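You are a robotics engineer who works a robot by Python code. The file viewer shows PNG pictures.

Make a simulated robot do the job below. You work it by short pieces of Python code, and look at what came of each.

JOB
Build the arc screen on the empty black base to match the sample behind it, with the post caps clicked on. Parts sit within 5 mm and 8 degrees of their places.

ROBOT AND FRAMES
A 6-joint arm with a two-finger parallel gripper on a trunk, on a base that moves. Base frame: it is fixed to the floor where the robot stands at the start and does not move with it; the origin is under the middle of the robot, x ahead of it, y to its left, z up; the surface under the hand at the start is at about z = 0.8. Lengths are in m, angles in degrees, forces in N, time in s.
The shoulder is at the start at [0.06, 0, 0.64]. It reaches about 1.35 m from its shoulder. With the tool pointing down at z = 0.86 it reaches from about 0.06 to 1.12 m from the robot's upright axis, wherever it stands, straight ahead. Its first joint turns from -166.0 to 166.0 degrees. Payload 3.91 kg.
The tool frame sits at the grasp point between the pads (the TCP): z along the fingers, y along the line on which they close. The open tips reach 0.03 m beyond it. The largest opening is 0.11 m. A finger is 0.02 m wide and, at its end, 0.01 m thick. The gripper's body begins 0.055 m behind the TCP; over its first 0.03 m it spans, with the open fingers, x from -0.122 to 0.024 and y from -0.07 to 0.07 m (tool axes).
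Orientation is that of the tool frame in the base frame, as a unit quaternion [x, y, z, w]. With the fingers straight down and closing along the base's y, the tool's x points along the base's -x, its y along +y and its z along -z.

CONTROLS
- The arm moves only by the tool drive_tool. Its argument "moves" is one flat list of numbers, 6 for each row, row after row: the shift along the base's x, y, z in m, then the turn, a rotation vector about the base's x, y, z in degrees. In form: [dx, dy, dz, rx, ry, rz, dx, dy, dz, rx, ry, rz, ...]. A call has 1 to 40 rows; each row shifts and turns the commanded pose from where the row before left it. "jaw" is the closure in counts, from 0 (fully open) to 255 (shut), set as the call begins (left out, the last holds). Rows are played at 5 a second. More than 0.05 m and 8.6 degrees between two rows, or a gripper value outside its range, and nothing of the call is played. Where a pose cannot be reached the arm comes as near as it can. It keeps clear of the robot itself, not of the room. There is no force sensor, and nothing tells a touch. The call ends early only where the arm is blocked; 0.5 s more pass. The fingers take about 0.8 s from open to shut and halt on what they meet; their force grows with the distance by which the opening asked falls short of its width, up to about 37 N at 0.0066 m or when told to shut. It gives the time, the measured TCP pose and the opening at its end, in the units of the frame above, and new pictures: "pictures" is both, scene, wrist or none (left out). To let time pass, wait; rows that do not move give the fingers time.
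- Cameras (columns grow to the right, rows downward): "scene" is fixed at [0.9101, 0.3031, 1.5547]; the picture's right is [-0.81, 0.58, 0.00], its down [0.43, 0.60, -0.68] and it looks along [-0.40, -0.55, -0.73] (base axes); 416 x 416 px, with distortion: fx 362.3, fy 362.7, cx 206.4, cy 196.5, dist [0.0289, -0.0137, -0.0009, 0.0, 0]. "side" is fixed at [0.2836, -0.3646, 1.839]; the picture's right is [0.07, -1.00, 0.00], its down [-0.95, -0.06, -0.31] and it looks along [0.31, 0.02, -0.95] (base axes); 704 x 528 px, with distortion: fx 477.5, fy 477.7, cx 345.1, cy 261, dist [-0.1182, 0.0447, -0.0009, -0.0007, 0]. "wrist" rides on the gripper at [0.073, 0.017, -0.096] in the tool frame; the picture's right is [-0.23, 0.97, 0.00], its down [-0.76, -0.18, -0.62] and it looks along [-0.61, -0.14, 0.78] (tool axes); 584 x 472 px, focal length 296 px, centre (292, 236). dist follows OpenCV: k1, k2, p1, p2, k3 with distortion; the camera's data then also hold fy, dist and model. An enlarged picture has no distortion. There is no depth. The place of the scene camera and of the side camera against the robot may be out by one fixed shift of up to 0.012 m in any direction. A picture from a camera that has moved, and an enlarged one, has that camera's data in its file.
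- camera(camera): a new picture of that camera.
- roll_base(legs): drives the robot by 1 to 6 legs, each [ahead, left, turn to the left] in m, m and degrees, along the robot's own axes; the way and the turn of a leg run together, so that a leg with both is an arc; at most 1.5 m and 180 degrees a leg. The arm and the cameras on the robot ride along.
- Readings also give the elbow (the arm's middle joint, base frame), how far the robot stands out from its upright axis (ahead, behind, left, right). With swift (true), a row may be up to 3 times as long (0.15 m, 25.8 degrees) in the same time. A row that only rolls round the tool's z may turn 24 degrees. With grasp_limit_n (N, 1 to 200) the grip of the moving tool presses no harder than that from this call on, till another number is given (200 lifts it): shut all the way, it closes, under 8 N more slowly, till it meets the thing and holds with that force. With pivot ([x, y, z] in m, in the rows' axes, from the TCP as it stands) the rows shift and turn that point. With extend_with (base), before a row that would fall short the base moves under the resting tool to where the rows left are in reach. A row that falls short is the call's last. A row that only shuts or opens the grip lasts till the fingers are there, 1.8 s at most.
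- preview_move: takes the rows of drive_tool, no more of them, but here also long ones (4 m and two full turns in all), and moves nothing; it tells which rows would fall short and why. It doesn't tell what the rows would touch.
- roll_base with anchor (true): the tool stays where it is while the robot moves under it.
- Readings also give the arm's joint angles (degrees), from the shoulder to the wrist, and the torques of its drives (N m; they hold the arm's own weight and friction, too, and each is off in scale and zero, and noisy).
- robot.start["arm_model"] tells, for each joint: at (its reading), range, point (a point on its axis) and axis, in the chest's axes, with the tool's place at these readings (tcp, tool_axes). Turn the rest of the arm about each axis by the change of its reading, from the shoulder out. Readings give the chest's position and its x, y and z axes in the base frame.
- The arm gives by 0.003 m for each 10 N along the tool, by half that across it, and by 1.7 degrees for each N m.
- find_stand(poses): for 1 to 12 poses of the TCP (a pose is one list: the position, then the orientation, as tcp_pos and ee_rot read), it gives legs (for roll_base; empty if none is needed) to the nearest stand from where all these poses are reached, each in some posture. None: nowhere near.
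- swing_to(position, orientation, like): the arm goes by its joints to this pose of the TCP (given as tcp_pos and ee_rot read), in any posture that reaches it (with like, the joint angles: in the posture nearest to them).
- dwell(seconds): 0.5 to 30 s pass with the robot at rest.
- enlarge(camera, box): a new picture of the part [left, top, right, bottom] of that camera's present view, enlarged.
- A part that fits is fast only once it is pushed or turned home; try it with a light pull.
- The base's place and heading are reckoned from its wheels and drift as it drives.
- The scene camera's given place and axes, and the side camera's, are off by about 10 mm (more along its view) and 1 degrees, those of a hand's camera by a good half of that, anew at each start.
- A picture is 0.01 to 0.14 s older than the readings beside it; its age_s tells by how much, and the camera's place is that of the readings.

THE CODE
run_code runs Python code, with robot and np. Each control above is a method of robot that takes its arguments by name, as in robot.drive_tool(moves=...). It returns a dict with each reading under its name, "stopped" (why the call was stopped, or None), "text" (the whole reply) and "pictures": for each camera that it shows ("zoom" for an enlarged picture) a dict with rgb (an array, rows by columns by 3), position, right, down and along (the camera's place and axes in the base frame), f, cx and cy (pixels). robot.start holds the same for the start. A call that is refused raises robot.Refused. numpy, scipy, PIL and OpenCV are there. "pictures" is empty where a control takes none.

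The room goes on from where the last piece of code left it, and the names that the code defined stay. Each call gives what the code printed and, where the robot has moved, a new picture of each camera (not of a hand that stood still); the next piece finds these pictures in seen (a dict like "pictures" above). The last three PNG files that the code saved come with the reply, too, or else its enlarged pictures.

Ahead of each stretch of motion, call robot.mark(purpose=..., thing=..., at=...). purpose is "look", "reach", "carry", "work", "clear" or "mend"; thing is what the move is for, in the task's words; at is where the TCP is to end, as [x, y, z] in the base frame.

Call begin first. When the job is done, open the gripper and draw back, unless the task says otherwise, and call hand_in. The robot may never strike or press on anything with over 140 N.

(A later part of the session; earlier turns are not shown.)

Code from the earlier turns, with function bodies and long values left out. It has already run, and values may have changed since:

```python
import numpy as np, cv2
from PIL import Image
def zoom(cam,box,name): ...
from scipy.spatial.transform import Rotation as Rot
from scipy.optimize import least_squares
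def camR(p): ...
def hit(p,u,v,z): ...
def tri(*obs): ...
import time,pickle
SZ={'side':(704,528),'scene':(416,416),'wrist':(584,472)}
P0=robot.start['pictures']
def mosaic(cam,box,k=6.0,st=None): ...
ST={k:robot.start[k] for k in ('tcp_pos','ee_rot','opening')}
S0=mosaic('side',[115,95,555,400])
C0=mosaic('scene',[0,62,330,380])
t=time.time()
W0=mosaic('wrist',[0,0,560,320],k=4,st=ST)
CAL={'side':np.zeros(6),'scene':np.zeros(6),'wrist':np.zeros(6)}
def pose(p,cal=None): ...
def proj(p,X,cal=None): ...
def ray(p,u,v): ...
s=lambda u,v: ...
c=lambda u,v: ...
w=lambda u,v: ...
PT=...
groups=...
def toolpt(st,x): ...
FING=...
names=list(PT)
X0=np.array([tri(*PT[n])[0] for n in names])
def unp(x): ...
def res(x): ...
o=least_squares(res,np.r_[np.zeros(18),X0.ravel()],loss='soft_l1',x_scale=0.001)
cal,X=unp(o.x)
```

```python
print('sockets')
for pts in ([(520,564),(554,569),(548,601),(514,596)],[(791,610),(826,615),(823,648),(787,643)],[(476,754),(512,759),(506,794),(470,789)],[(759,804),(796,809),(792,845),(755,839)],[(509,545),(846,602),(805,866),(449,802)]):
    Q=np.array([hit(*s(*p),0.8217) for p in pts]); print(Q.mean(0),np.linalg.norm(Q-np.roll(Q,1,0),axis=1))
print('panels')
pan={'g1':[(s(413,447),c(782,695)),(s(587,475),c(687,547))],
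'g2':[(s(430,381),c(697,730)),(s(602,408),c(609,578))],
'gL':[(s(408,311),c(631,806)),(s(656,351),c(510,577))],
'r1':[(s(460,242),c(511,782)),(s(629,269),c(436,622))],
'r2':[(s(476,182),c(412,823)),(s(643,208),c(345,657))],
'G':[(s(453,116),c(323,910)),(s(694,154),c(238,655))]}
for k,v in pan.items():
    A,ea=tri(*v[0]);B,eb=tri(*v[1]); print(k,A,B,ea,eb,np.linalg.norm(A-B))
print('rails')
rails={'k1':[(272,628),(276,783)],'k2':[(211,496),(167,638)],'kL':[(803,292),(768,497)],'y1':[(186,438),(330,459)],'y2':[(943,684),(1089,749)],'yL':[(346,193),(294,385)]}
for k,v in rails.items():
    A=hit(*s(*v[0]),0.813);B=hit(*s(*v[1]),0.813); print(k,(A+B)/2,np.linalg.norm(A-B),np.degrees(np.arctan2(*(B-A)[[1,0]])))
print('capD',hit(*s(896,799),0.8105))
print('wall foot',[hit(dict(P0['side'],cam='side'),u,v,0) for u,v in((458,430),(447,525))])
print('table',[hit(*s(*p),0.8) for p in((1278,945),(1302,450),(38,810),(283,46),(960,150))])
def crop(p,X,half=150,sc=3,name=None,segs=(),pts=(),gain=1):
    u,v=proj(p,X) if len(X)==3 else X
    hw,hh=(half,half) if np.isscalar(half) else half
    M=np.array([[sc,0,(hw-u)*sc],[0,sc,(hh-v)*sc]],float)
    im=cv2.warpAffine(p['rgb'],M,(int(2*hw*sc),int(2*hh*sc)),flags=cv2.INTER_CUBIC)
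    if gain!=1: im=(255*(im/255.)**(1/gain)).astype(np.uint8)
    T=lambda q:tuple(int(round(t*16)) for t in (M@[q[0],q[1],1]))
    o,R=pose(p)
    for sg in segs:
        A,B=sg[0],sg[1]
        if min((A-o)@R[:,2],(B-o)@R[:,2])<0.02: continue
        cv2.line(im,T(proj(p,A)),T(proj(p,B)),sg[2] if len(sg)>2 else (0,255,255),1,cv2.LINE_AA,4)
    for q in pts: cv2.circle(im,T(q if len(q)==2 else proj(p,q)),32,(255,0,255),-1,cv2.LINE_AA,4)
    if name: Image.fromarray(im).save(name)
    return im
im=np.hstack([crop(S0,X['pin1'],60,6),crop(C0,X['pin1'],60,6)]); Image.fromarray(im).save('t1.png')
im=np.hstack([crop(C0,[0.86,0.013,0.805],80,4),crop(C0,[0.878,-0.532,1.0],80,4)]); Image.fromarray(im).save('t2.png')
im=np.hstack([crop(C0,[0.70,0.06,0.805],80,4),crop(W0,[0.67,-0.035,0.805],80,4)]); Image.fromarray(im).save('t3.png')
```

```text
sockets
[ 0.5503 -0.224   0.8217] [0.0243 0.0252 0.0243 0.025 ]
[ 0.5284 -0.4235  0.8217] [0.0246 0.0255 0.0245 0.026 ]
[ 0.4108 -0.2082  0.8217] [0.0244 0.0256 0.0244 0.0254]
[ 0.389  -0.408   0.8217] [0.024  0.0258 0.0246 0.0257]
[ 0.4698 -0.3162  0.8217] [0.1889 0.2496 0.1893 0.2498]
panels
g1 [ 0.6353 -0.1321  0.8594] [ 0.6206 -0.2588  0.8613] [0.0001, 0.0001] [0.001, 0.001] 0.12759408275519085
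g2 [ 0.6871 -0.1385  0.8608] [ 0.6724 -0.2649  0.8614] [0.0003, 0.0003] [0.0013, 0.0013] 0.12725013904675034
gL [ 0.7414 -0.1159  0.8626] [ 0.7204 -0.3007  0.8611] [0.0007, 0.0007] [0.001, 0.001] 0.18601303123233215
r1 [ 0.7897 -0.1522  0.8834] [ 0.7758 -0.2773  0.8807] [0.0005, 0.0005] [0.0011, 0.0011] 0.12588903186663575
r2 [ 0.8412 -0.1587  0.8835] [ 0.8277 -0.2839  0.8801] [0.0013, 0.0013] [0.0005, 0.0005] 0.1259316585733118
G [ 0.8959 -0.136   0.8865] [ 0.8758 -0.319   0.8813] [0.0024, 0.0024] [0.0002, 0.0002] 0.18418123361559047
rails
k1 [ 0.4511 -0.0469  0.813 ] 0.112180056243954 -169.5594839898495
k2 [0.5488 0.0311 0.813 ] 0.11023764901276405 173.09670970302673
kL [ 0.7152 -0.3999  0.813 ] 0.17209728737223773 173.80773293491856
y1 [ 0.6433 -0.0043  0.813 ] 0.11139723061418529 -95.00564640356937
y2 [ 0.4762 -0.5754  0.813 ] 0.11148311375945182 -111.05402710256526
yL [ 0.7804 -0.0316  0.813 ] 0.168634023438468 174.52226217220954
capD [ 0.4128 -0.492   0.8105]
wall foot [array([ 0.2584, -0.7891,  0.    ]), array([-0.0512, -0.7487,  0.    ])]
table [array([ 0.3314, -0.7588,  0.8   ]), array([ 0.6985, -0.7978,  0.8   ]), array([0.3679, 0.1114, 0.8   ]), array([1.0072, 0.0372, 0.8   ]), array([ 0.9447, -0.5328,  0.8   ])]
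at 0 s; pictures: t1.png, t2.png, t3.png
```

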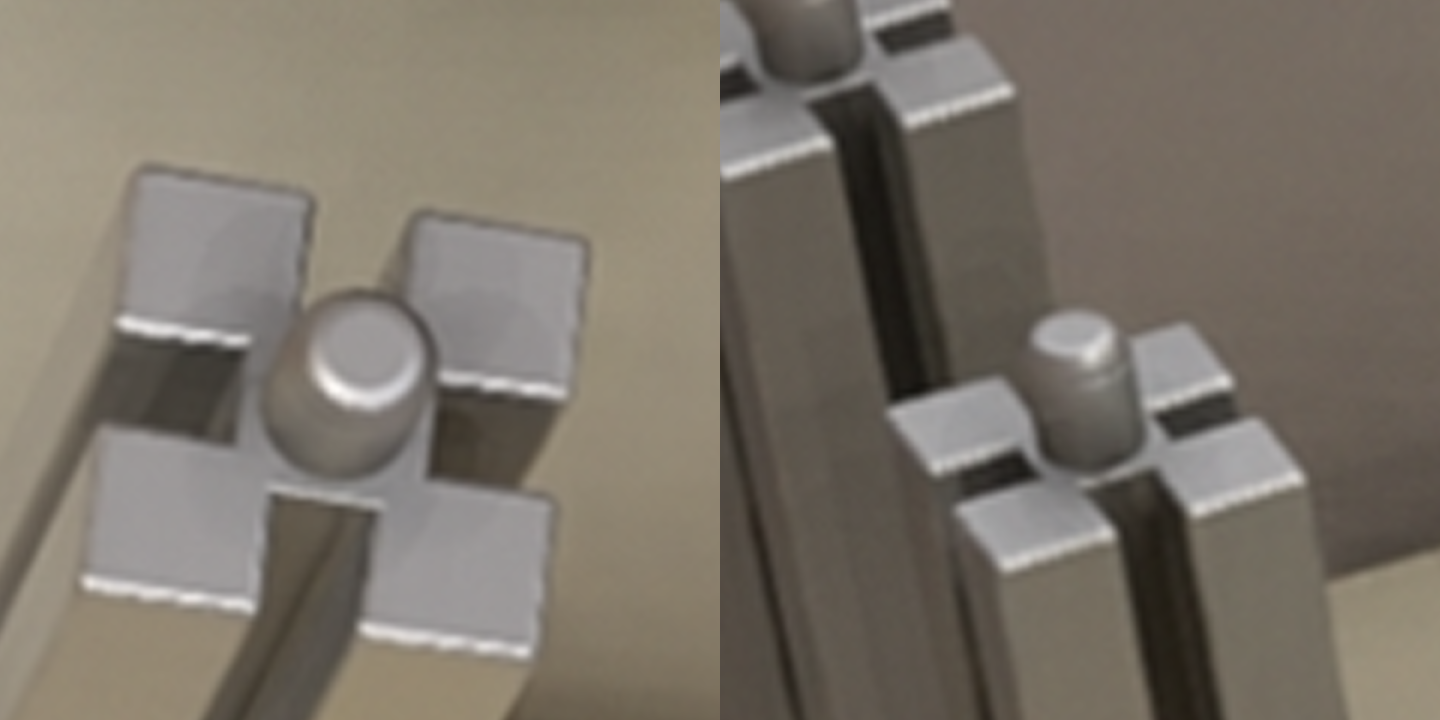

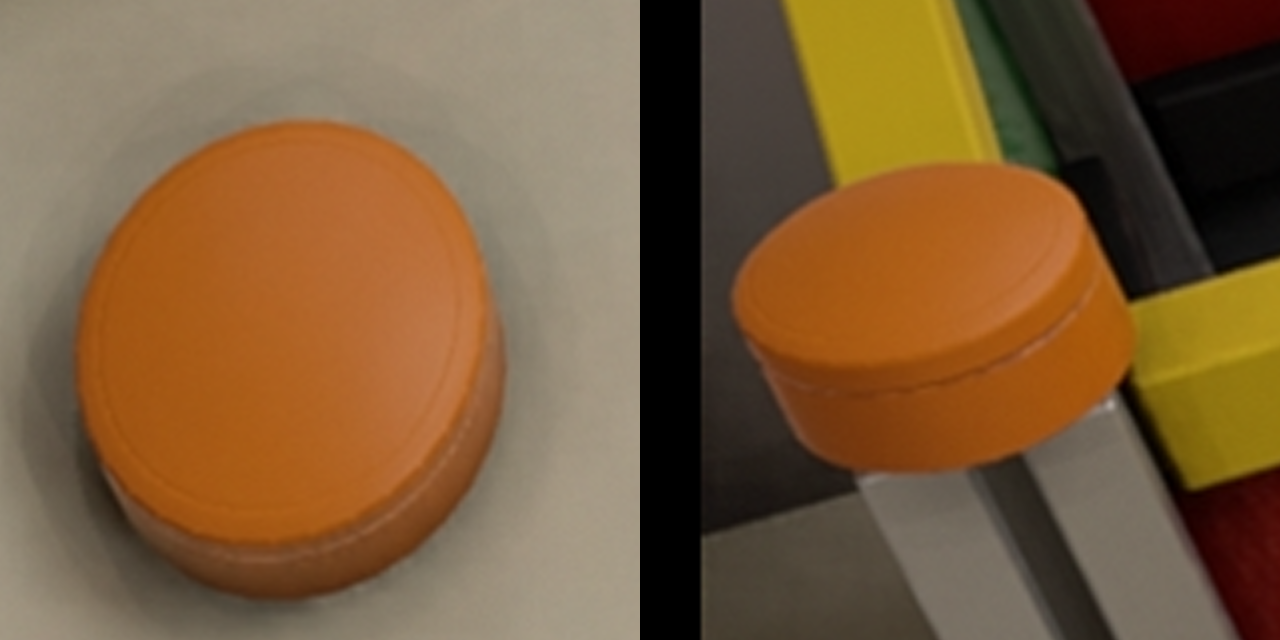

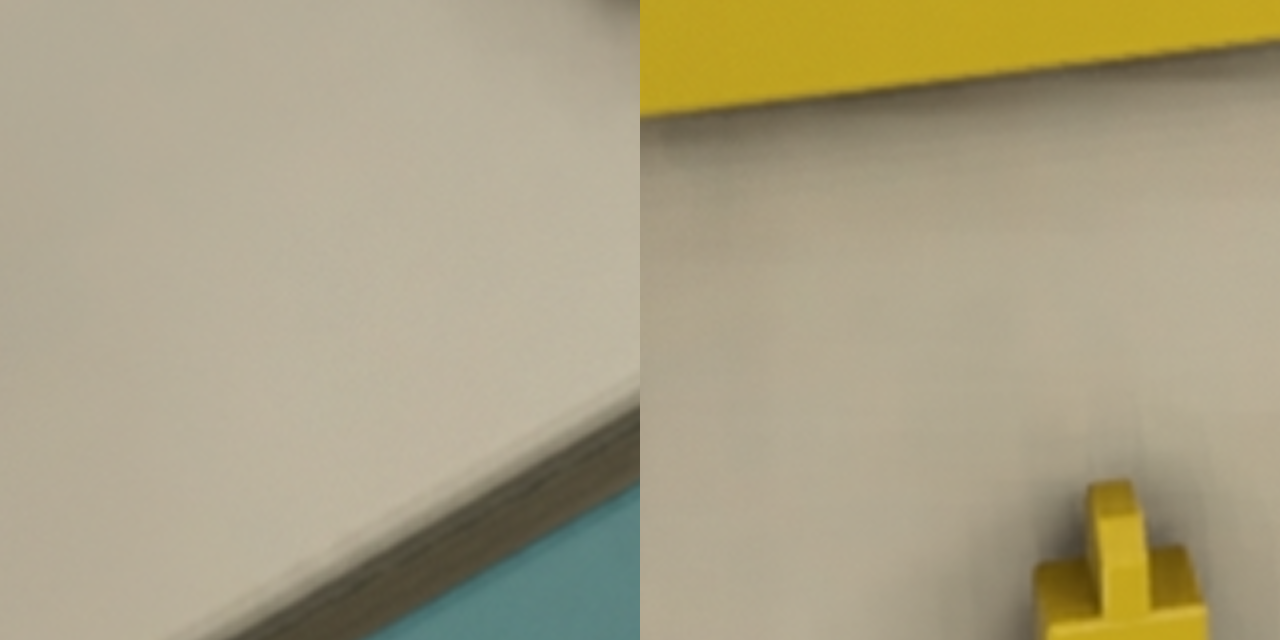

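```python
src=r'''
from scipy.ndimage import map_coordinates, gaussian_filter1d
def boxsegs(lo,hi,which='all'):
    out=[]
    for ax in range(3):
        a,b=[i for i in range(3) if i!=ax]
        for sa in (0,1):
            for sb in (0,1):
                A=np.zeros(3);A[a]=(lo,hi)[sa][a];A[b]=(lo,hi)[sb][b];B=A.copy();A[ax]=lo[ax];B[ax]=hi[ax]
                if which=='top' and not(A[2]==hi[2] and B[2]==hi[2]): continue
                if which=='nobot' and (A[2]==lo[2] and B[2]==lo[2]): continue
                out.append((A,B))
    return out
def circ(r,z,n=24):
    a=np.linspace(0,2*np.pi,n+1);Q=np.stack([r*np.cos(a),r*np.sin(a),z+0*a],1)*[1/np.cos(np.pi/n)**.67,1/np.cos(np.pi/n)**.67,1]
    return [(Q[i],Q[i+1]) for i in range(n)]
def geom(kind,V):
    if kind in('base','sample'):
        lo,hi=[-V['bLx']/2,-V['bLy']/2,0],[V['bLx']/2,V['bLy']/2,V['bH']]
        S=boxsegs(lo,hi)
        if kind=='base':
            h=V['sock']/2
            for i in(-1,1):
                for j in(-1,1): S+=boxsegs([i*V['sa']-h,j*V['sb']-h,0],[i*V['sa']+h,j*V['sb']+h,V['bH']],'top')
        return [(lo,hi)],S
    if kind in('prack','qrack'):
        lo,hi=[-V[kind+'X']/2,-V[kind+'Y']/2,0],[V[kind+'X']/2,V[kind+'Y']/2,V[kind+'H']]
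        return [(lo,hi)],boxsegs(lo,hi)
    if kind=='post': # origin at the top face centre
        h=V['pw']/2;g=V['slot']/2;L=V['pL'];c=V['core']/2;Bx=[([-c,-c,-L],[c,c,0]),([-.004,-.004,0],[.004,.004,.01])];S=[]
        for i in(-1,1):
            for j in(-1,1):
                Bx.append(([min(i*g,i*h),min(j*g,j*h),-L],[max(i*g,i*h),max(j*g,j*h),0]))
                for (x,y) in((h,h),(h,g),(g,h)): S.append((np.array([i*x,j*y,-L]),np.array([i*x,j*y,0])))
                for z in (0,-L):
                    for (a,b) in(((h,h),(h,g)),((h,h),(g,h)),((h,g),(c,g)),((g,h),(g,c))): S.append((np.array([i*a[0],j*a[1],z]),np.array([i*b[0],j*b[1],z])))
        return Bx,S
    if kind[:3]=='pan': # origin at the top edge centre, x along
        L=V['panL'+kind[3]];H=V['panH'+kind[4]];lo,hi=[-L/2,-V['pt']/2,-H],[L/2,V['pt']/2,0]
        return [(lo,hi)],[e for e in boxsegs(lo,hi) if abs(e[0][1]-e[1][1])<1e-6]+[(np.array([sx*L/2,-V['pt']/2,-0.0]),np.array([sx*L/2,V['pt']/2,-0.0])) for sx in ()]
    if kind[:4]=='rail': # origin at the bottom centre, x along
        L=V['railL'+kind[4]];lo,hi=[-L/2,-V['rw']/2,0],[L/2,V['rw']/2,V['rh']]
        t=V['tw']/2;tl=V['tl'];S=boxsegs(lo,hi)
        return [(lo,hi),([-L/2-tl,-t,0.001],[L/2+tl,t,V['rh']-.001])],S
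    if kind=='cap':
        r=V['cr'];q=r*.7
        return [([-q,-q,0],[q,q,V['ch']]),([-r*.92,-r*.38,0],[r*.92,r*.38,V['ch']]),([-r*.38,-r*.92,0],[r*.38,r*.92,V['ch']])],circ(r,0)+circ(r,V['ch'])
AX=('x','y','z','rx','ry','rz')
def opose(n,V):
    R=Rot.from_rotvec([0,0,V[n+'.rz']]).as_matrix()@Rot.from_rotvec([V[n+'.rx'],V[n+'.ry'],0]).as_matrix()
    z=V[n+'.z']+(V['zt'] if n in ONT else 0)
    return np.array([V[n+'.x'],V[n+'.y'],z]),R
def addobj(n,kind,x,y,z,yaw,ont=False):
    OBJ[n]=kind
    for a,v in zip(AX,(x,y,z,0,0,np.radians(yaw))): V[n+'.'+a]=float(v)
    (ONT.add if ont else ONT.discard)(n)
def wsegs(n,V):
    t,R=opose(n,V);S=np.array(geom(OBJ[n],V)[1]);return S@R.T+t
def robot_boxes(st,wrist):
    t=np.array(st['tcp_pos']);R=Rot.from_quat(st['ee_rot']).as_matrix();o=st['opening']/2
    Bx=[([-.0115,o,-.06],[.0115,o+.013,.032]),([-.0115,-o-.013,-.06],[.0115,-o,.032]),([-.013,o,-.075],[.013,o+.022,.005]),([-.013,-o-.022,-.075],[.013,-o,.005]),([-.026,-.075,-.12],[.026,.075,-.053])]
    if not wrist: Bx+=[([-.13,-.035,-.15],[-.05,.035,-.05]),([-.05,-.05,-.21],[.05,.05,-.11]),([.03,-.01,-.15],[.105,.045,-.085]),([-.07,-.07,-.28],[.07,.07,-.14])]
    out=[(t,R,lo,hi) for lo,hi in Bx]
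    if not wrist and 'elbow' in st:
        w=t-R[:,2]*0.205;e=np.array(st['elbow'])+[0,0,.05];d=w-e;L=np.linalg.norm(d);d/=L;y=np.cross([0,0,1],d);y/=np.linalg.norm(y)
        out.append((e,np.stack([d,y,np.cross(d,y)],1),[0,-.065,-.065],[L,.065,.065]))
    return out
def visible(p,X,V,skip=()):
    o,_=pose(p);ok=np.ones(len(X),bool);Bs=[]
    for n in OBJ:
        if n in skip: continue
        t,R=opose(n,V)
        Bs+=[(t,R,lo,hi) for lo,hi in geom(OBJ[n],V)[0]]
    if p.get('st'): Bs+=robot_boxes(p['st'],p['cam']=='wrist')
    for t,R,lo,hi in Bs:
        a=(o-t)@R;d=(X-o)@R;d=np.where(abs(d)<1e-12,1e-12,d)
        t1=(np.array(lo)+5e-5-a)/d;t2=(np.array(hi)-5e-5-a)/d
        tn=np.minimum(t1,t2).max(1);tf=np.maximum(t1,t2).min(1)
        ok&=~((tn<tf)&(tn<1)&(tf>0))
    return ok
def measure(p,n,V,win=6,step=30,thr=2.0,skip=(),only=None):
    S=wsegs(n,V);o,R=pose(p);img=p['rgb'];Hh,Ww=img.shape[:2];cand=[]
    for i,(A,B) in enumerate(S):
        if only is not None and i not in only: continue
        if min((A-o)@R[:,2],(B-o)@R[:,2])<0.02: continue
        a,b=proj(p,A),proj(p,B);L=np.linalg.norm(b-a)
        if L<7: continue
        m=min(.2,0.003/np.linalg.norm(B-A)) if OBJ[n]!='cap' else 0.0
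        k=int(np.clip(L*(1-2*m)/step,1,14));ts=np.linspace(m,1-m,k+1)
        for j in range(k): cand.append((i,ts[j],ts[j+1]))
    if not cand: return []
    I=np.array([c[0] for c in cand]);T=np.array([[c[1],(c[1]+c[2])/2,c[2]] for c in cand])
    X=S[I,0][:,None]+T[...,None]*(S[I,1]-S[I,0])[:,None]
    ok=visible(p,X.reshape(-1,3),V,skip).reshape(-1,3).all(1);U=proj(p,X);out=[]
    off=np.arange(-win-3,win+3.01,0.5)
    for q in np.nonzero(ok)[0]:
        a,b=U[q,0],U[q,2];L=np.linalg.norm(b-a);d=(b-a)/L;nn=np.array([-d[1],d[0]])
        G=a+np.linspace(0,1,int(min(L,60))+2)[:,None,None]*(b-a)+off[None,:,None]*nn
        if G.min()<1 or G[...,0].max()>Ww-2 or G[...,1].max()>Hh-2: continue
        pr=cv2.remap(img,G[...,0].astype(np.float32),G[...,1].astype(np.float32),cv2.INTER_LINEAR).astype(float)
        if (pr.sum(2)==0).mean()>0.2: continue
        pr=pr.mean(0);g=np.linalg.norm(gaussian_filter1d(pr,1.6,axis=0,order=1),axis=1)*2/1.732
        pk=[j for j in range(6,len(off)-6) if g[j]>=g[j-1] and g[j]>g[j+1] and g[j]>thr]
        if not pk: continue
        j=max(pk,key=lambda j:g[j]**.7*np.exp(-.5*(off[j]/(.6*win))**2))
        dj=.5*(g[j-1]-g[j+1])/(g[j-1]-2*g[j]+g[j+1]);uv=(a+b)/2+nn*(off[j]+dj*.5)
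        out.append((I[q],uv[0],uv[1],min(1,g[j]/8)**.5))
    return out
def calof(V): return {k:np.array([V[k+'.'+str(i)] for i in range(6)]) for k in('side','scene','wrist')}
def vproj(p,X,V,cal):
    o,R=pose(p,cal);k=p.get('id')
    if k is not None and k+'.0' in V and p.get('raw',True):
        d=np.array([V[k+'.'+str(i)] for i in range(6)]);c=np.array(p['st']['tcp_pos']);Q=Rot.from_rotvec(d[:3]).as_matrix();o=c+Q@(o-c)+d[3:];R=Q@R
    Y=(X-o)@R;return np.stack([p['f']*Y[...,0]/Y[...,2]+p['cx'],p['f']*Y[...,1]/Y[...,2]+p['cy']],-1)
def eres(M,V):
    cal=calof(V);cache={};r=[]
    for p,n,m in M:
        if n not in cache: cache[n]=wsegs(n,V)
        U=vproj(p,cache[n][m[:,0].astype(int)],V,cal);d=U[:,1]-U[:,0];d/=np.linalg.norm(d,axis=1)[:,None];e=m[:,1:3]-U[:,0]
        r.append((e[:,1]*d[:,0]-e[:,0]*d[:,1])*m[:,3])
    return r
def solve(M,free,extra=None,fs=1.0):
    ks=list(free);x0=np.array([V[k] for k in ks]);mu=np.array([free[k][0] if isinstance(free[k],tuple) else V[k] for k in ks]);sg=np.array([free[k][1] if isinstance(free[k],tuple) else free[k] for k in ks])
    def f(x):
        W=dict(V);W.update(zip(ks,x));r=np.concatenate(eres(M,W))/fs
        r=np.sign(r)*np.sqrt(np.log1p(r*r))
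        return np.r_[r,(x-mu)/sg,extra(W) if extra else []]
    o=least_squares(f,x0,x_scale=1e-3,diff_step=None,max_nfev=25,method='lm' if False else 'trf')
    V.update(zip(ks,map(float,o.x)));CAL.update(calof(V))
    cov=np.linalg.pinv(o.jac.T@o.jac);return dict(zip(ks,np.sqrt(np.diag(cov))))
def collect(views,objs,win,**kw):
    M=[]
    for p in views:
        for n in objs:
            m=measure(p,n,V,win,**kw)
            if m: M.append((p,n,np.array(m)))
    return M
def overlay(p,X,half,sc,name=None,objs=None,M=(),gain=1):
    segs=[];o,R=pose(p)
    for n in objs or OBJ:
        for A,B in wsegs(n,V):
            k=max(1,int(np.linalg.norm(B-A)/0.004));T=A+np.linspace(0,1,k+1)[:,None]*(B-A);segs+=[(T[i],T[i]+(T[i+1]-T[i])*.5) for i in range(k)]
    S=np.array(segs);ok=visible(p,S.mean(1),V)
    return crop(p,X,half,sc,name,segs=[tuple(x) for x in S[ok]],pts=[q[1:3] for pp,n,m in M if pp is p for q in m],gain=gain)
'''
open('fit.py','w').write(src); exec(src)
OBJ={};ONT=set()
V=dict(zt=0.8,bLx=.19,bLy=.25,bH=.0217,sock=.025,sa=.07,sb=.1,prackX=.3,prackY=.211,prackH=.021,qrackX=.077,qrackY=.25,qrackH=.034,pw=.024,slot=.0056,pL=.186,core=.01,panLS=.127,panLL=.187,panHg=.056,panHc=.078,pt=.004,railLS=.113,railLL=.173,rw=.013,rh=.013,tw=.004,tl=.007,cr=.016,ch=.011)
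for k in CAL:
    for i in range(6): V[k+'.'+str(i)]=float(CAL[k][i])
addobj('base','base',.4697,-.3160,0,-6.4,True)
Q=np.array([X[k] for k in('prNL','prNR','prFR','prFL')]);addobj('prack','prack',*Q.mean(0)[:2],0,-6.6,True)
q1=hit(*s(1218,646),.834);print(q1,np.linalg.norm(q1-X['qNL']));V['qrackY']=float(np.linalg.norm(q1-X['qNL']))
addobj('qrack','qrack',*((q1+X['qFL'])/2)[:2],0,-6.6,True)
sc=(X['sc2']+X['sc3'])/2;addobj('sample','sample',sc[0],sc[1],0,-6.4,True)
for i in range(4): addobj('p%d'%(i+1),'post',*X['pin%d'%(i+1)][:2],.991,-6.6)
sp=[X['sc1'],X['sc2'],X['sc3'],X['sc2']+X['sc3']-X['sc1']]
for i in range(4):
    addobj('sp%d'%(i+1),'post',*sp[i][:2],.994,-6.4); addobj('scap%d'%(i+1),'cap',*sp[i][:2],.994,0)
for (k,v),kind in zip(pan.items(),('panSg','panSg','panLg','panSc','panSc','panLc')):
    z=.861 if kind[4]=='g' else .883
    A=hit(*v[0][0],z);B=hit(*v[1][0],z);addobj(k,kind,*((A+B)/2)[:2],z,83.4)
for k,v in rails.items():
    A=hit(*s(*v[0]),0.813);B=hit(*s(*v[1]),0.813);addobj(k,'railL' if k[1]=='L' else 'railS',*((A+B)/2)[:2],0,np.degrees(np.arctan2(*(A-B)[[1,0]])),True)
for k,x in dict(cA=X['capA'],cB=X['capB'],cC=X['capC'],cD=hit(*s(896,799),.8105)).items(): addobj(k,'cap',x[0],x[1],0,0,True)
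ST['elbow']=robot.start['elbow'];S0['st']=ST;C0['st']=ST
overlay(S0,(1372,949),(1372,949),0.55,'t1.png');overlay(C0,(985,950),(985,950),0.7,'t2.png');overlay(W0,(1121,641),(1121,641),0.65,'t3.png');
```

```text
[ 0.5318 -0.7148  0.834 ] 0.2413196284738389
at 0 s; pictures: t1.png, t2.png, t3.png
```

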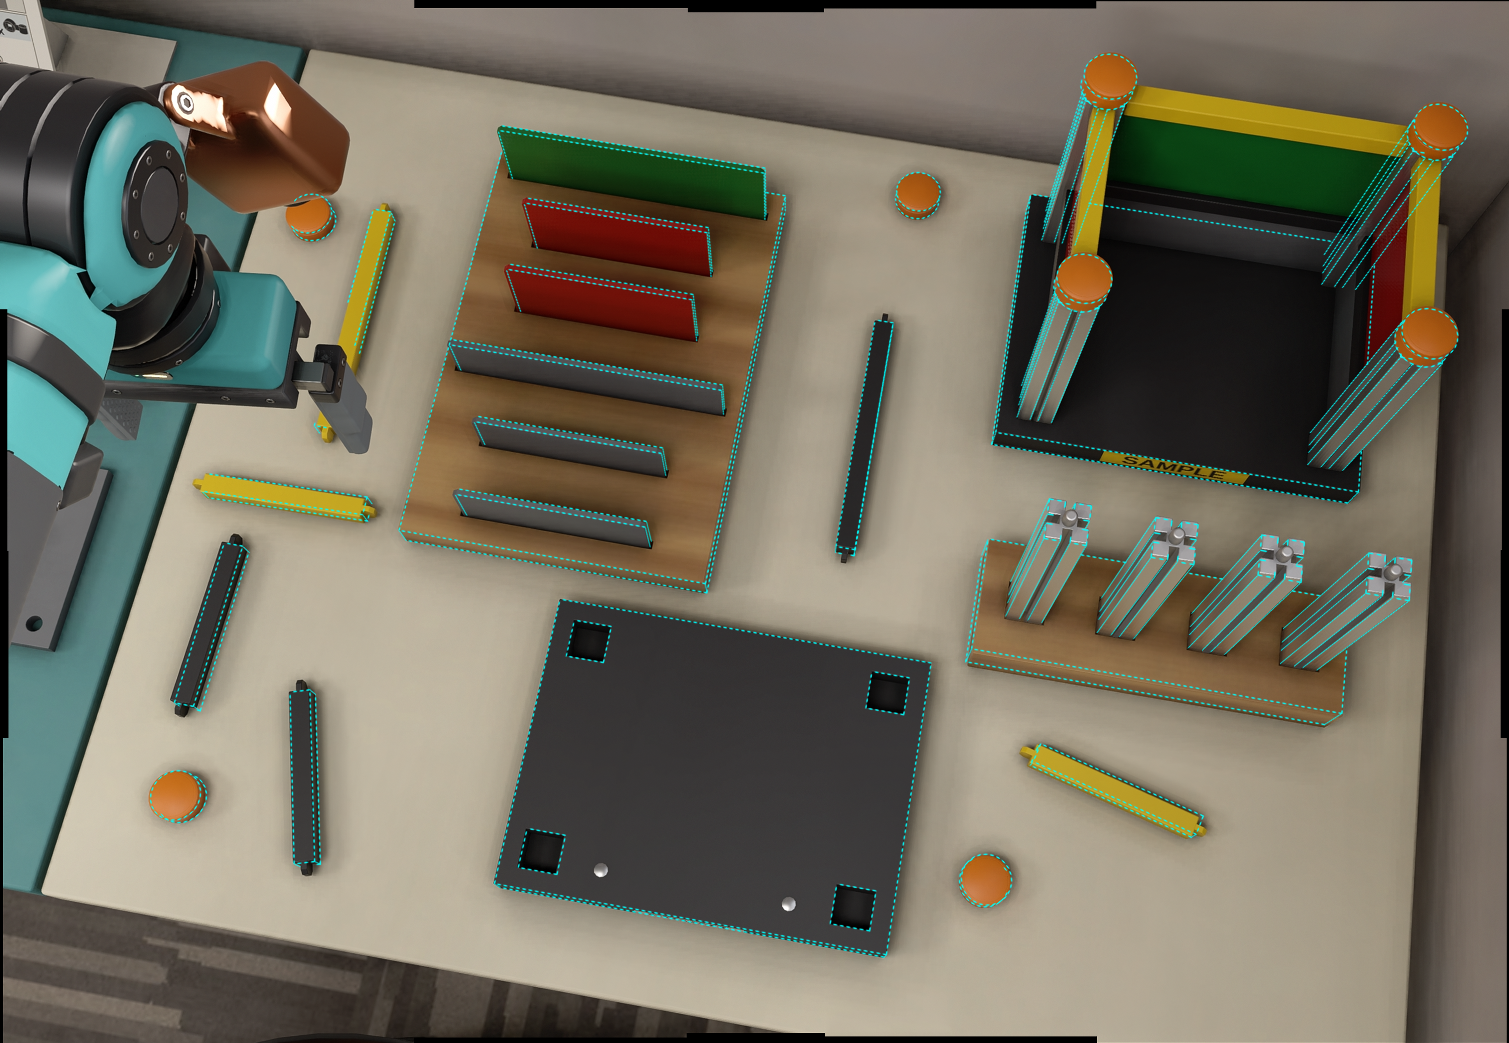

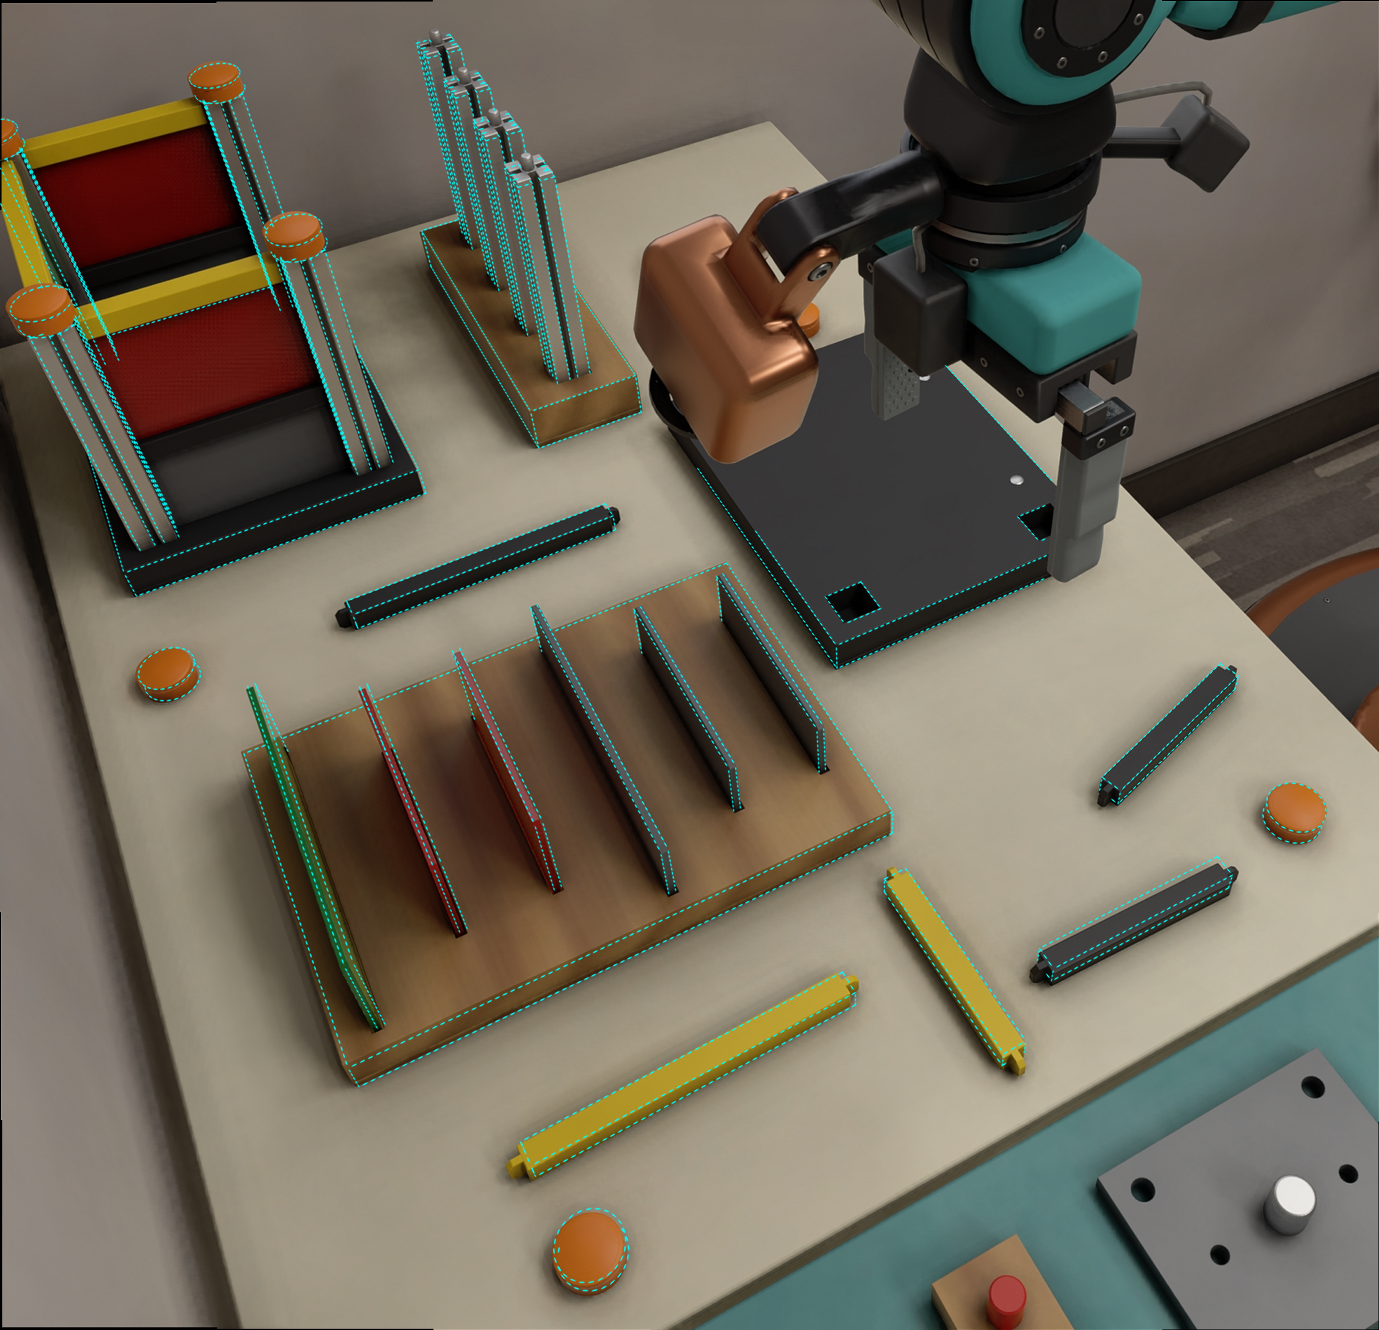

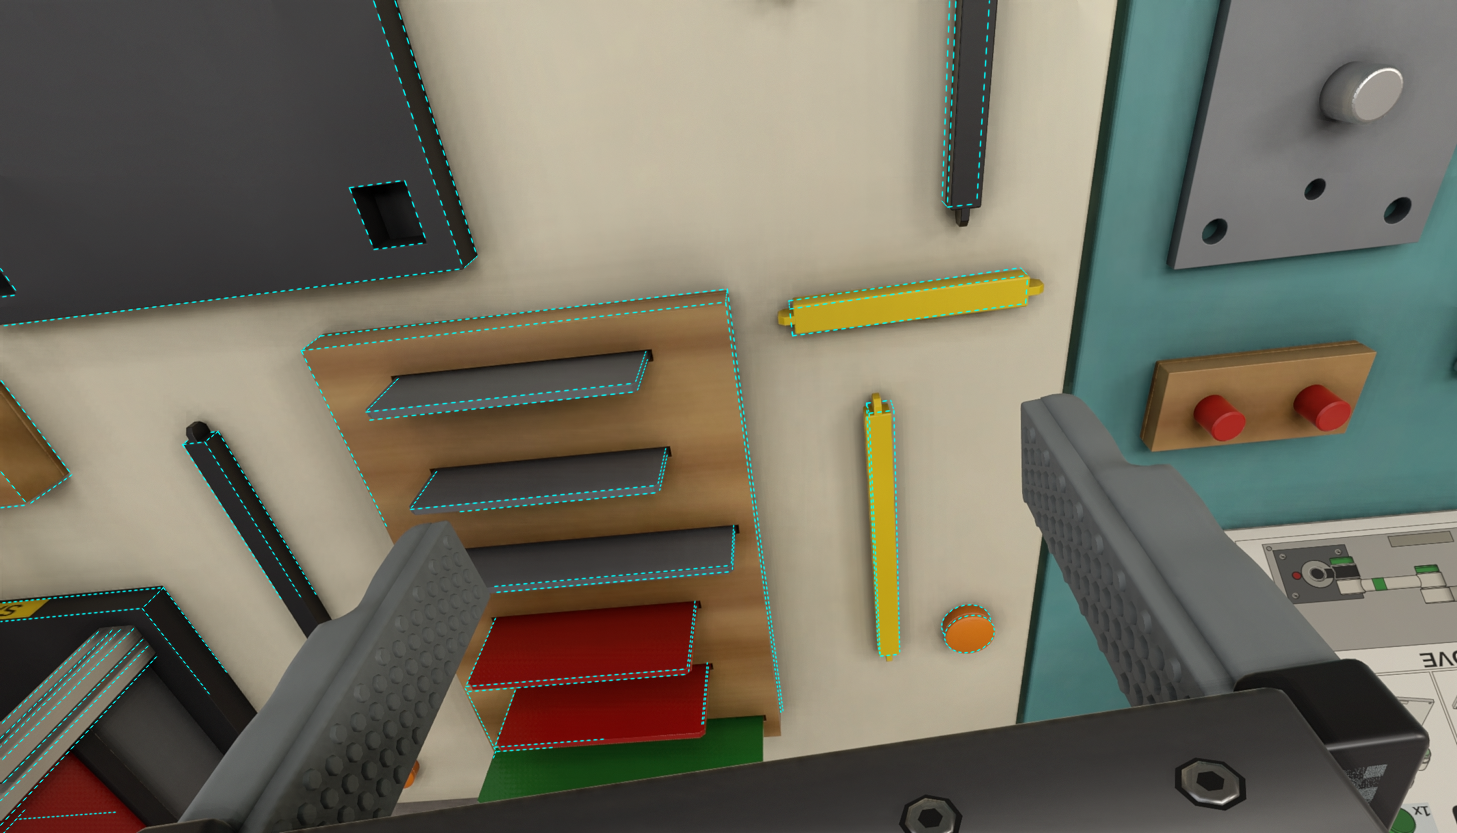

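```python
def loc(n,x,y,z=0):
    t,R=opose(n,V); return t+R@np.array([x,y,z])
for nm,(x,y,yaw,L) in dict(L=(0,.1,0,'S'),R=(0,-.1,0,'S'),B=(.07,0,90,'L')).items():
    q=loc('sample',x,y)
    addobj('sg'+nm,'pan'+L+'g',q[0],q[1],.880,yaw-6.4);addobj('sk'+nm,'rail'+L,q[0],q[1],.880,yaw-6.4)
    addobj('sc'+nm,'pan'+L+'c',q[0],q[1],.973,yaw-6.4);addobj('sy'+nm,'rail'+L,q[0],q[1],.973,yaw-6.4)
V['panHg']=.058;V['panHc']=.08
for (A,B) in ((c(131,420),None),(c(140,440),None),(c(80,322),None),(c(74,308),None),(c(165,500),None)):
    o_,d_=ray(*A);t,R=opose('sample',V)
    print([ (o_+d_*((t+R[:,1]*(.1+e)-o_)@R[:,1])/(d_@R[:,1]))[2].round(4) for e in (.002,.0065)])
im=np.hstack([overlay(C0,loc('sample',0,.1,.11),(320,320),1.2,gain=1.6),overlay(S0,loc('sample',0,0,.11),(420,420),1.2*320/420,gain=1.6)[:768]]);Image.fromarray(im).save('t1.png')
```

```text
[np.float64(0.8967), np.float64(0.9002)]
[np.float64(0.8794), np.float64(0.883)]
[np.float64(0.9765), np.float64(0.9795)]
[np.float64(0.9869), np.float64(0.9898)]
[np.float64(0.8252), np.float64(0.829)]
at 0 s; pictures: t1.png
```

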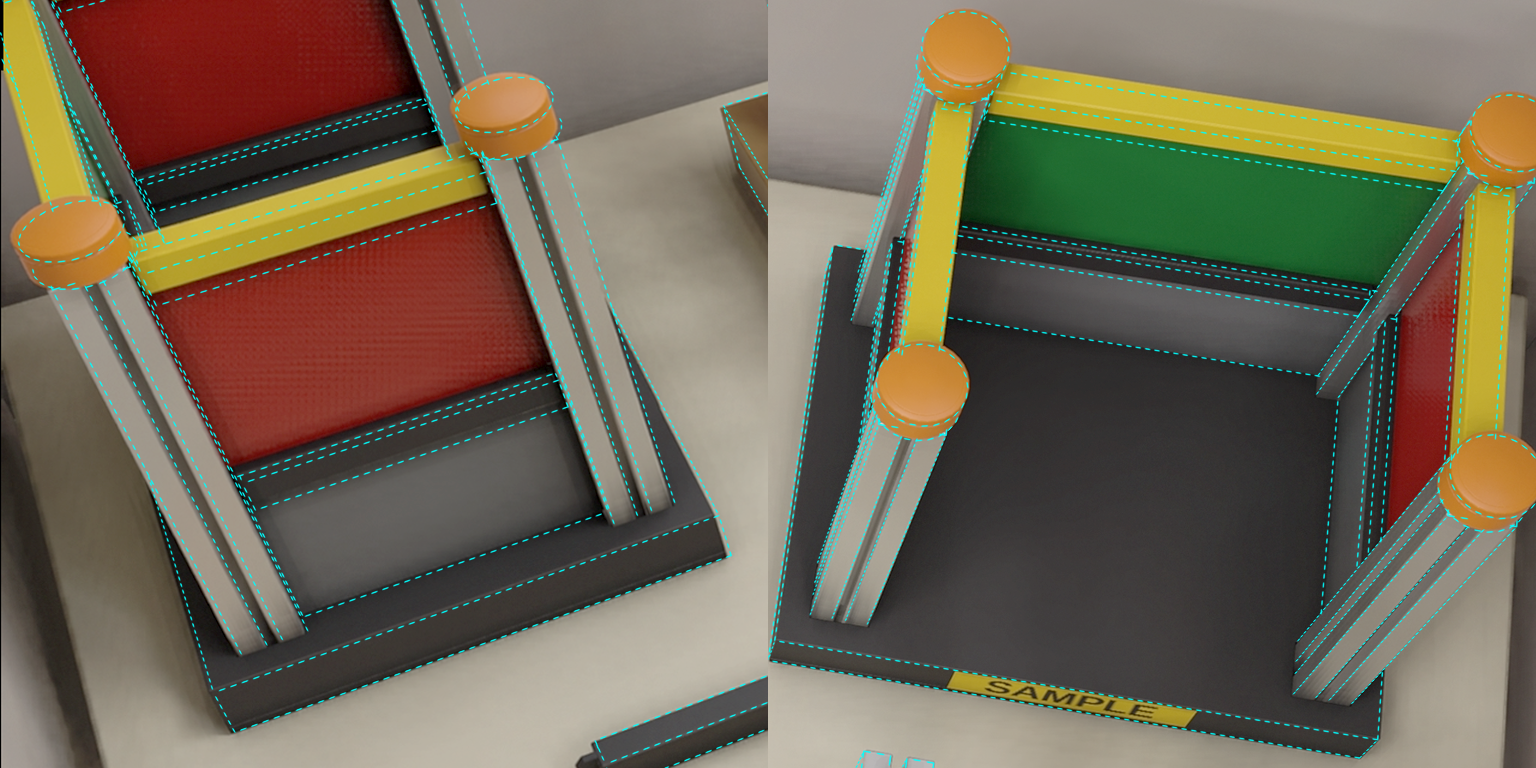

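```python
V['panHg']=.06;V['rh']=.014
for nm in 'LRB':
    V['sg'+nm+'.z']=.882;V['sk'+nm+'.z']=.882;V['sc'+nm+'.z']=.976;V['sy'+nm+'.z']=.976
for i,(x,y) in enumerate(((-.07,.1),(.07,.1),(-.07,-.1),(.07,-.1))):
    q=loc('sample',x,y)
    for n in('sp%d'%(i+1),'scap%d'%(i+1)): V[n+'.x'],V[n+'.y']=q[:2]
V['cr']=.015
DIMS=['bLx','bLy','bH','sock','sa','sb','prackX','prackY','prackH','qrackX','qrackY','qrackH','pw','slot','panLS','panLL','pt','railLS','railLL','rw','rh','cr','ch']
def camfree():
    f={}
    for k,scl in(('side',1),('scene',1),('wrist',.55)):
        for i in range(6): f[k+'.%d'%i]=(0.,(.017 if i<3 else (.012 if i<5 else .03))*scl)
    return f
def objfree(n,sg=.003):
    k=OBJ[n];f={n+'.x':sg,n+'.y':sg}
    if k!='cap': f[n+'.rz']=.03
    if n not in ONT: f[n+'.z']=sg
    if k=='post': f[n+'.rx']=(0.,.01);f[n+'.ry']=(0.,.01)
    if k[:3]=='pan': f[n+'.rx']=(0.,.02)
    return f
def fing(W):
    cal=calof(W);return np.concatenate([(proj(p,Y,cal)-[u,v])/(12 if p is W0 else 6) for Y,(p,u,v) in FING])
LOOSE=['g1','g2','gL','r1','r2','G','k1','k2','kL','y1','y2','yL','cA','cB','cC','cD','p1','p2','p3','p4']
FIX=['base','prack','qrack','sample']
SAMP=['sp1','sp2','sp3','sp4','syL','syR','syB','scap1','scap2','scap3','scap4']
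def report(M):
    r=eres(M,V);d={}
    for (p,n,m),e in zip(M,r): d.setdefault(n,[]).append('%s:%d/%.2f'%(p.get('id',p['cam']),len(e),np.median(abs(e))))
    for n in d: print(n,np.round([V[n+'.'+a] for a in AX[:3]],4),np.round(np.degrees([V[n+'.'+a] for a in AX[3:]]),2),' '.join(d[n]))
t=time.time()
for win in (9,6,4):
    objs=FIX+LOOSE+SAMP
    M=collect([S0,C0,W0],objs,win)
    free=camfree();free['zt']=(.8,.003)
    for k in DIMS: free[k]=.002
    for n in objs: free.update(objfree(n))
    sd=solve(M,free,fing);print(time.time()-t)
    if time.time()-t>100: break
report(M);print({k:round(V[k],4) for k in DIMS+['zt']})
for k in CAL: print(k,np.degrees(CAL[k][:3]),CAL[k][3:])
```

```text
67.32223558425903
125.65930128097534
base [ 0.4705 -0.3158  0.    ] [ 0.    0.   -6.49] side:87/0.20 scene:51/0.14 wrist:36/0.11
prack [ 0.7572 -0.2105  0.    ] [ 0.    0.   -6.87] side:71/0.36 scene:67/0.22 wrist:61/0.45
qrack [ 0.5819 -0.6003  0.    ] [ 0.    0.   -6.49] side:50/0.13 scene:35/0.21 wrist:8/0.17
sample [ 0.7978 -0.6247  0.    ] [ 0.    0.   -6.52] side:60/0.47 scene:41/0.19 wrist:20/0.14
g1 [ 0.6279 -0.1951  0.8636] [-0.14  0.   83.19] side:22/0.16 scene:19/0.16 wrist:30/0.06
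g2 [ 0.6796 -0.2014  0.8637] [-0.22  0.   83.19] side:23/0.09 scene:19/0.17 wrist:25/0.06
gL [ 0.7312 -0.2074  0.8638] [-0.48  0.   83.18] side:29/0.08 scene:27/0.18 wrist:20/0.23
r1 [ 0.7829 -0.2138  0.8837] [-0.27  0.   83.16] side:24/0.21 scene:23/0.62 wrist:29/0.42
r2 [ 0.8346 -0.22    0.8836] [-0.21  0.   83.22] side:26/0.22 scene:23/0.09 wrist:26/0.48
G [ 0.8864 -0.2261  0.8833] [ 0.08  0.   83.11] side:34/0.20 scene:33/0.27
k1 [ 0.4529 -0.0465  0.    ] [ 0.    0.   10.49] side:32/0.18 scene:26/0.28
k2 [0.5513 0.0333 0.    ] [ 0.    0.   -7.64] side:32/0.07 scene:32/0.19 wrist:29/0.15
kL [ 0.7165 -0.4001  0.    ] [ 0.    0.   -6.21] side:44/0.28 scene:40/0.11 wrist:27/0.43
y1 [ 0.644 -0.003  0.   ] [ 0.    0.   84.11] side:32/0.22 scene:32/0.27 wrist:38/0.16
y2 [ 0.4761 -0.5723  0.    ] [ 0.    0.   68.38] side:35/0.06
yL [ 0.7824 -0.0324  0.    ] [ 0.   0.  -4.8] side:24/0.19 scene:47/0.11 wrist:38/0.37
cA [0.4344 0.0337 0.    ] [0. 0. 0.] side:36/0.30 scene:36/0.30
cB [0.8628 0.0141 0.    ] [0. 0. 0.] side:28/0.18 scene:37/0.22 wrist:37/0.19
cC [ 0.9097 -0.4296  0.    ] [0. 0. 0.] side:37/0.15 scene:38/0.17
cD [ 0.4128 -0.491   0.    ] [0. 0. 0.] side:36/0.23
p1 [ 0.5921 -0.5111  0.9936] [ 0.05 -0.01 -6.95] side:46/0.25 scene:69/0.14
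p2 [ 0.5853 -0.5707  0.9936] [ 0.05 -0.01 -6.95] side:49/0.13 scene:46/0.32
p3 [ 0.5784 -0.6303  0.9935] [ 0.01 -0.03 -7.04] side:53/0.19 scene:47/0.38
p4 [ 0.5717 -0.69    0.9934] [ 0.01 -0.02 -6.85] side:56/0.33 scene:44/0.27
sp1 [ 0.7396 -0.5176  0.992 ] [ 0.04  0.06 -6.34] side:38/0.32 scene:51/0.39 wrist:47/0.15
sp2 [ 0.879  -0.5334  0.9922] [ 0.06  0.06 -5.61] side:32/0.26 scene:50/0.46
sp3 [ 0.7169 -0.7164  0.9926] [ 0.03  0.08 -7.02] side:52/0.10 scene:27/0.34
sp4 [ 0.8558 -0.7315  0.9923] [-0.11 -0.05 -4.78] side:24/0.29 scene:17/0.36
syL [ 0.809  -0.5253  0.9781] [ 0.   0.  -6.4] side:26/0.48 scene:29/0.42
syR [ 0.7865 -0.7242  0.978 ] [ 0.    0.   -6.42] side:26/0.14 scene:26/0.39
syB [ 0.8672 -0.632   0.9782] [ 0.    0.   83.53] side:43/0.26 scene:14/0.29
scap1 [ 0.7395 -0.5176  0.9937] [0. 0. 0.] side:36/0.19 scene:24/0.19
scap2 [ 0.8786 -0.5333  0.9937] [0. 0. 0.] side:36/0.20 scene:27/0.27
scap3 [ 0.7169 -0.7165  0.9935] [0. 0. 0.] side:37/0.24 scene:18/0.26
scap4 [ 0.856  -0.7321  0.9936] [0. 0. 0.] side:36/0.18 scene:3/0.05
{'bLx': 0.1901, 'bLy': 0.2501, 'bH': 0.023, 'sock': 0.0248, 'sa': 0.07, 'sb': 0.1001, 'prackX': 0.3001, 'prackY': 0.2096, 'prackH': 0.0244, 'qrackX': 0.0794, 'qrackY': 0.2399, 'qrackH': 0.0341, 'pw': 0.0236, 'slot': 0.0052, 'panLS': 0.128, 'panLL': 0.1877, 'pt': 0.0039, 'railLS': 0.1124, 'railLL': 0.1726, 'rw': 0.0137, 'rh': 0.013, 'cr': 0.0159, 'ch': 0.0131, 'zt': 0.7996}
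side [-0.0973  0.3053  0.1806] [0.0052 0.0051 0.012 ]
scene [ 0.1475 -0.5432  0.2614] [0.0004 0.0084 0.0448]
wrist [-0.3597  0.0373 -0.4008] [ 0.0054 -0.0005 -0.0065]
at 0 s; pictures: none, as the robot has not moved
```

```python
src2=r'''
def Rtool(yaw,tilt=0.0):
    # yaw 0: closing along base y, camera on the near side; tilt about tool y
    return Rot.from_euler('z',yaw,degrees=True)*Rot.from_matrix(np.diag([-1.,1,-1]))*Rot.from_euler('y',tilt,degrees=True)
def jawof(w): return int(round(np.clip(255*(1-w/0.1102),0,255)))
def mkrows(wps,v=0.2,acc=0.5,blend=0.04,wmax=38.):
    # wps: list of (pos,Rot); starts from CMD
    Ps=[CMD['p']]+[np.array(w[0],float) for w in wps];Rs=[CMD['R']]
    for w in wps: Rs.append(w[1] if w[1] is not None else Rs[-1])
    r0=Rs[0];acc_rv=[np.zeros(3)]
    # cumulative rotation vectors (yaw dominated)
    for a,b in zip(Rs[:-1],Rs[1:]): acc_rv.append(acc_rv[-1]+(b*a.inv()).as_rotvec())
    kk=v/np.radians(wmax)
    Q=np.array([np.r_[p,rv*kk] for p,rv in zip(Ps,acc_rv)])
    pts=[Q[0]]
    for i in range(1,len(Q)-1):
        a,b=Q[i-1]-Q[i],Q[i+1]-Q[i];la,lb=np.linalg.norm(a),np.linalg.norm(b)
        bl=wps[i-1][2] if len(wps[i-1])>2 else blend
        if la<1e-9 or lb<1e-9: continue
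        A=Q[i]+a/la*min(bl,la*.5);B=Q[i]+b/lb*min(bl,lb*.5)
        pts+=[(1-t)**2*A+2*t*(1-t)*Q[i]+t*t*B for t in np.linspace(0,1,9)]
    pts.append(Q[-1]);pts=np.array(pts);dd=np.diff(pts,axis=0)
    sl=np.r_[0,np.cumsum(np.maximum(np.linalg.norm(dd[:,:3],axis=1),np.linalg.norm(dd[:,3:],axis=1))+1e-12)];L=sl[-1]
    vp=min(v,np.sqrt(L*acc));T=L/vp+vp/acc;n=max(1,int(np.ceil(T/0.2-1e-6)));ta=vp/acc
    t=np.arange(1,n+1)/n*T;sv=np.where(t<ta,.5*acc*t*t,np.where(t>T-ta,L-.5*acc*(T-t)**2,vp*(t-ta/2)))
    Z=np.stack([np.interp(sv,sl,pts[:,j]) for j in range(6)],1)
    err=(Rs[-1]*(Rot.from_rotvec(Z[-1,3:]/kk)*r0).inv()).as_rotvec()
    rows=[];pp=CMD['p'];pr=r0
    for z,f in zip(Z,sv/L):
        R=Rot.from_rotvec(err*f)*Rot.from_rotvec(z[3:]/kk)*r0
        rows.append(np.r_[z[:3]-pp,np.degrees((R*pr.inv()).as_rotvec())]);pp=z[:3];pr=R
    return np.array(rows),Ps[-1],Rs[-1]
LOG=[]
def note(r):
    global ST
    ST={k:r[k] for k in('tcp_pos','ee_rot','opening','elbow')};ST['tq']=r['joint torques'];ST['q']=r['joint angles']
    e=np.array(r['tcp_pos'])-CMD['p'];er=np.degrees((Rot.from_quat(r['ee_rot'])*CMD['R'].inv()).as_rotvec())
    LOG.append((CMD['p'].copy(),CMD['R'],ST))
    print('t',r['time_s'],'tcp',r['tcp_pos'],'err mm',np.round(e*1e3,1),'deg',np.round(er,2),'open',r['opening'],'stop',r['stopped'],'tq',r['joint torques'])
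def go(wps,jaw=None,v=0.2,acc=0.5,blend=0.04,pre=0,post=0,lim=None,wmax=38.):
    rows,p,R=mkrows(wps,v,acc,blend,wmax)
    rows=np.vstack([np.zeros((pre,6)),rows,np.zeros((post,6))]);kw={}
    if jaw is not None: kw['jaw']=jaw
    if lim is not None: kw['grasp_limit_n']=lim
    for i in range(0,len(rows),40):
        r=robot.drive_tool(moves=[float(x) for x in rows[i:i+40].ravel()],**kw)
        if r['stopped']: print('STOPPED',r['text']);break
    CMD['p']=p;CMD['R']=R;note(r)
    if r['stopped']: raise RuntimeError('stopped')
    return r
def grip(jaw,lim=None):
    kw={} if lim is None else {'grasp_limit_n':lim}
    r=robot.drive_tool(moves=[0.]*6,jaw=jaw,**kw);note(r);return r
def mark(purpose,thing,at): robot.mark(purpose=purpose,thing=thing,at=[float(x) for x in at])
NV=[0]
def rawuv(cam,X):
    if cam=='wrist':
        t=np.array(ST['tcp_pos']);R=Rot.from_quat(ST['ee_rot']).as_matrix();p=dict(cam='wrist',position=t+R@WM[0],right=R@WM[1][:,0],down=R@WM[1][:,1],along=R@WM[1][:,2],f=296.,cx=292.,cy=236.)
        return proj(p,X)
    p=dict(P0[cam],cam=cam);n=(proj(p,X)-[p['cx'],p['cy']])/p['f'];r2=(n*n).sum(-1,keepdims=True);k=p['dist']
    return n*(1+k[0]*r2+k[1]*r2*r2)*p['f']+[p['cx'],p['cy']]
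def look(cam,Xs=None,pad=12,k=6.0,box=None):
    W,H=SZ[cam]
    if box is None:
        U=rawuv(cam,np.array(Xs,float).reshape(-1,3));lo=U.min(0)-pad;hi=U.max(0)+pad;c=(lo+hi)/2;h=np.maximum((hi-lo)/2,[W/k/2,H/k/2])
        box=[max(0,c[0]-h[0]),max(0,c[1]-h[1]),min(W,c[0]+h[0]),min(H,c[1]+h[1])]
    q=mosaic(cam,box,k,ST)
    if cam=='wrist': NV[0]+=1;q['id']='w%d'%NV[0]
    return q
def show(p,name,maxw=1400,ov=True,gain=1,objs=None,M=()):
    h,w=p['rgb'].shape[:2];sc=min(maxw/w,maxw*.8/h)
    return overlay(p,(w/2,h/2),(w/2,h/2),sc,name,gain=gain,objs=objs,M=M) if ov else crop(p,(w/2,h/2),(w/2,h/2),sc,name,gain=gain)
'''
open('mv.py','w').write(src2);exec(src2)
CMD={'p':np.array(robot.start['tcp_pos']),'R':Rot.from_quat(robot.start['ee_rot'])}
Rt=CMD['R'].as_matrix();WM=(Rt.T@(W0['position']-CMD['p']),Rt.T@camR(W0))
tgt=np.array([V['p1.x'],V['p1.y'],1.055])
rows,_,_=mkrows([([.59,-.42,1.085],Rtool(-6.9)),(tgt,Rtool(-6.9))],blend=.08);print(len(rows));print(robot.preview_move(moves=[float(x) for x in rows.ravel()])['text'])
mark('reach','first post',tgt)
go([([.59,-.42,1.085],Rtool(-6.9)),(tgt,Rtool(-6.9))],jaw=jawof(.044),blend=.08)
W1=look('wrist',box=[0,0,584,330],k=4);show(W1,'t1.png')
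```

```text
14
every row is in reach
t 4.0 tcp [0.59, -0.513, 1.0567] err mm [-2.1 -1.9  1.7] deg [ 0.1  -0.24  0.02] open 0.0441 stop None tq [0.11, -32.37, -0.96, -18.6, 0.21, -0.37, -0.12]
at 4 s; pictures: scene, wrist, side, t1.png
```

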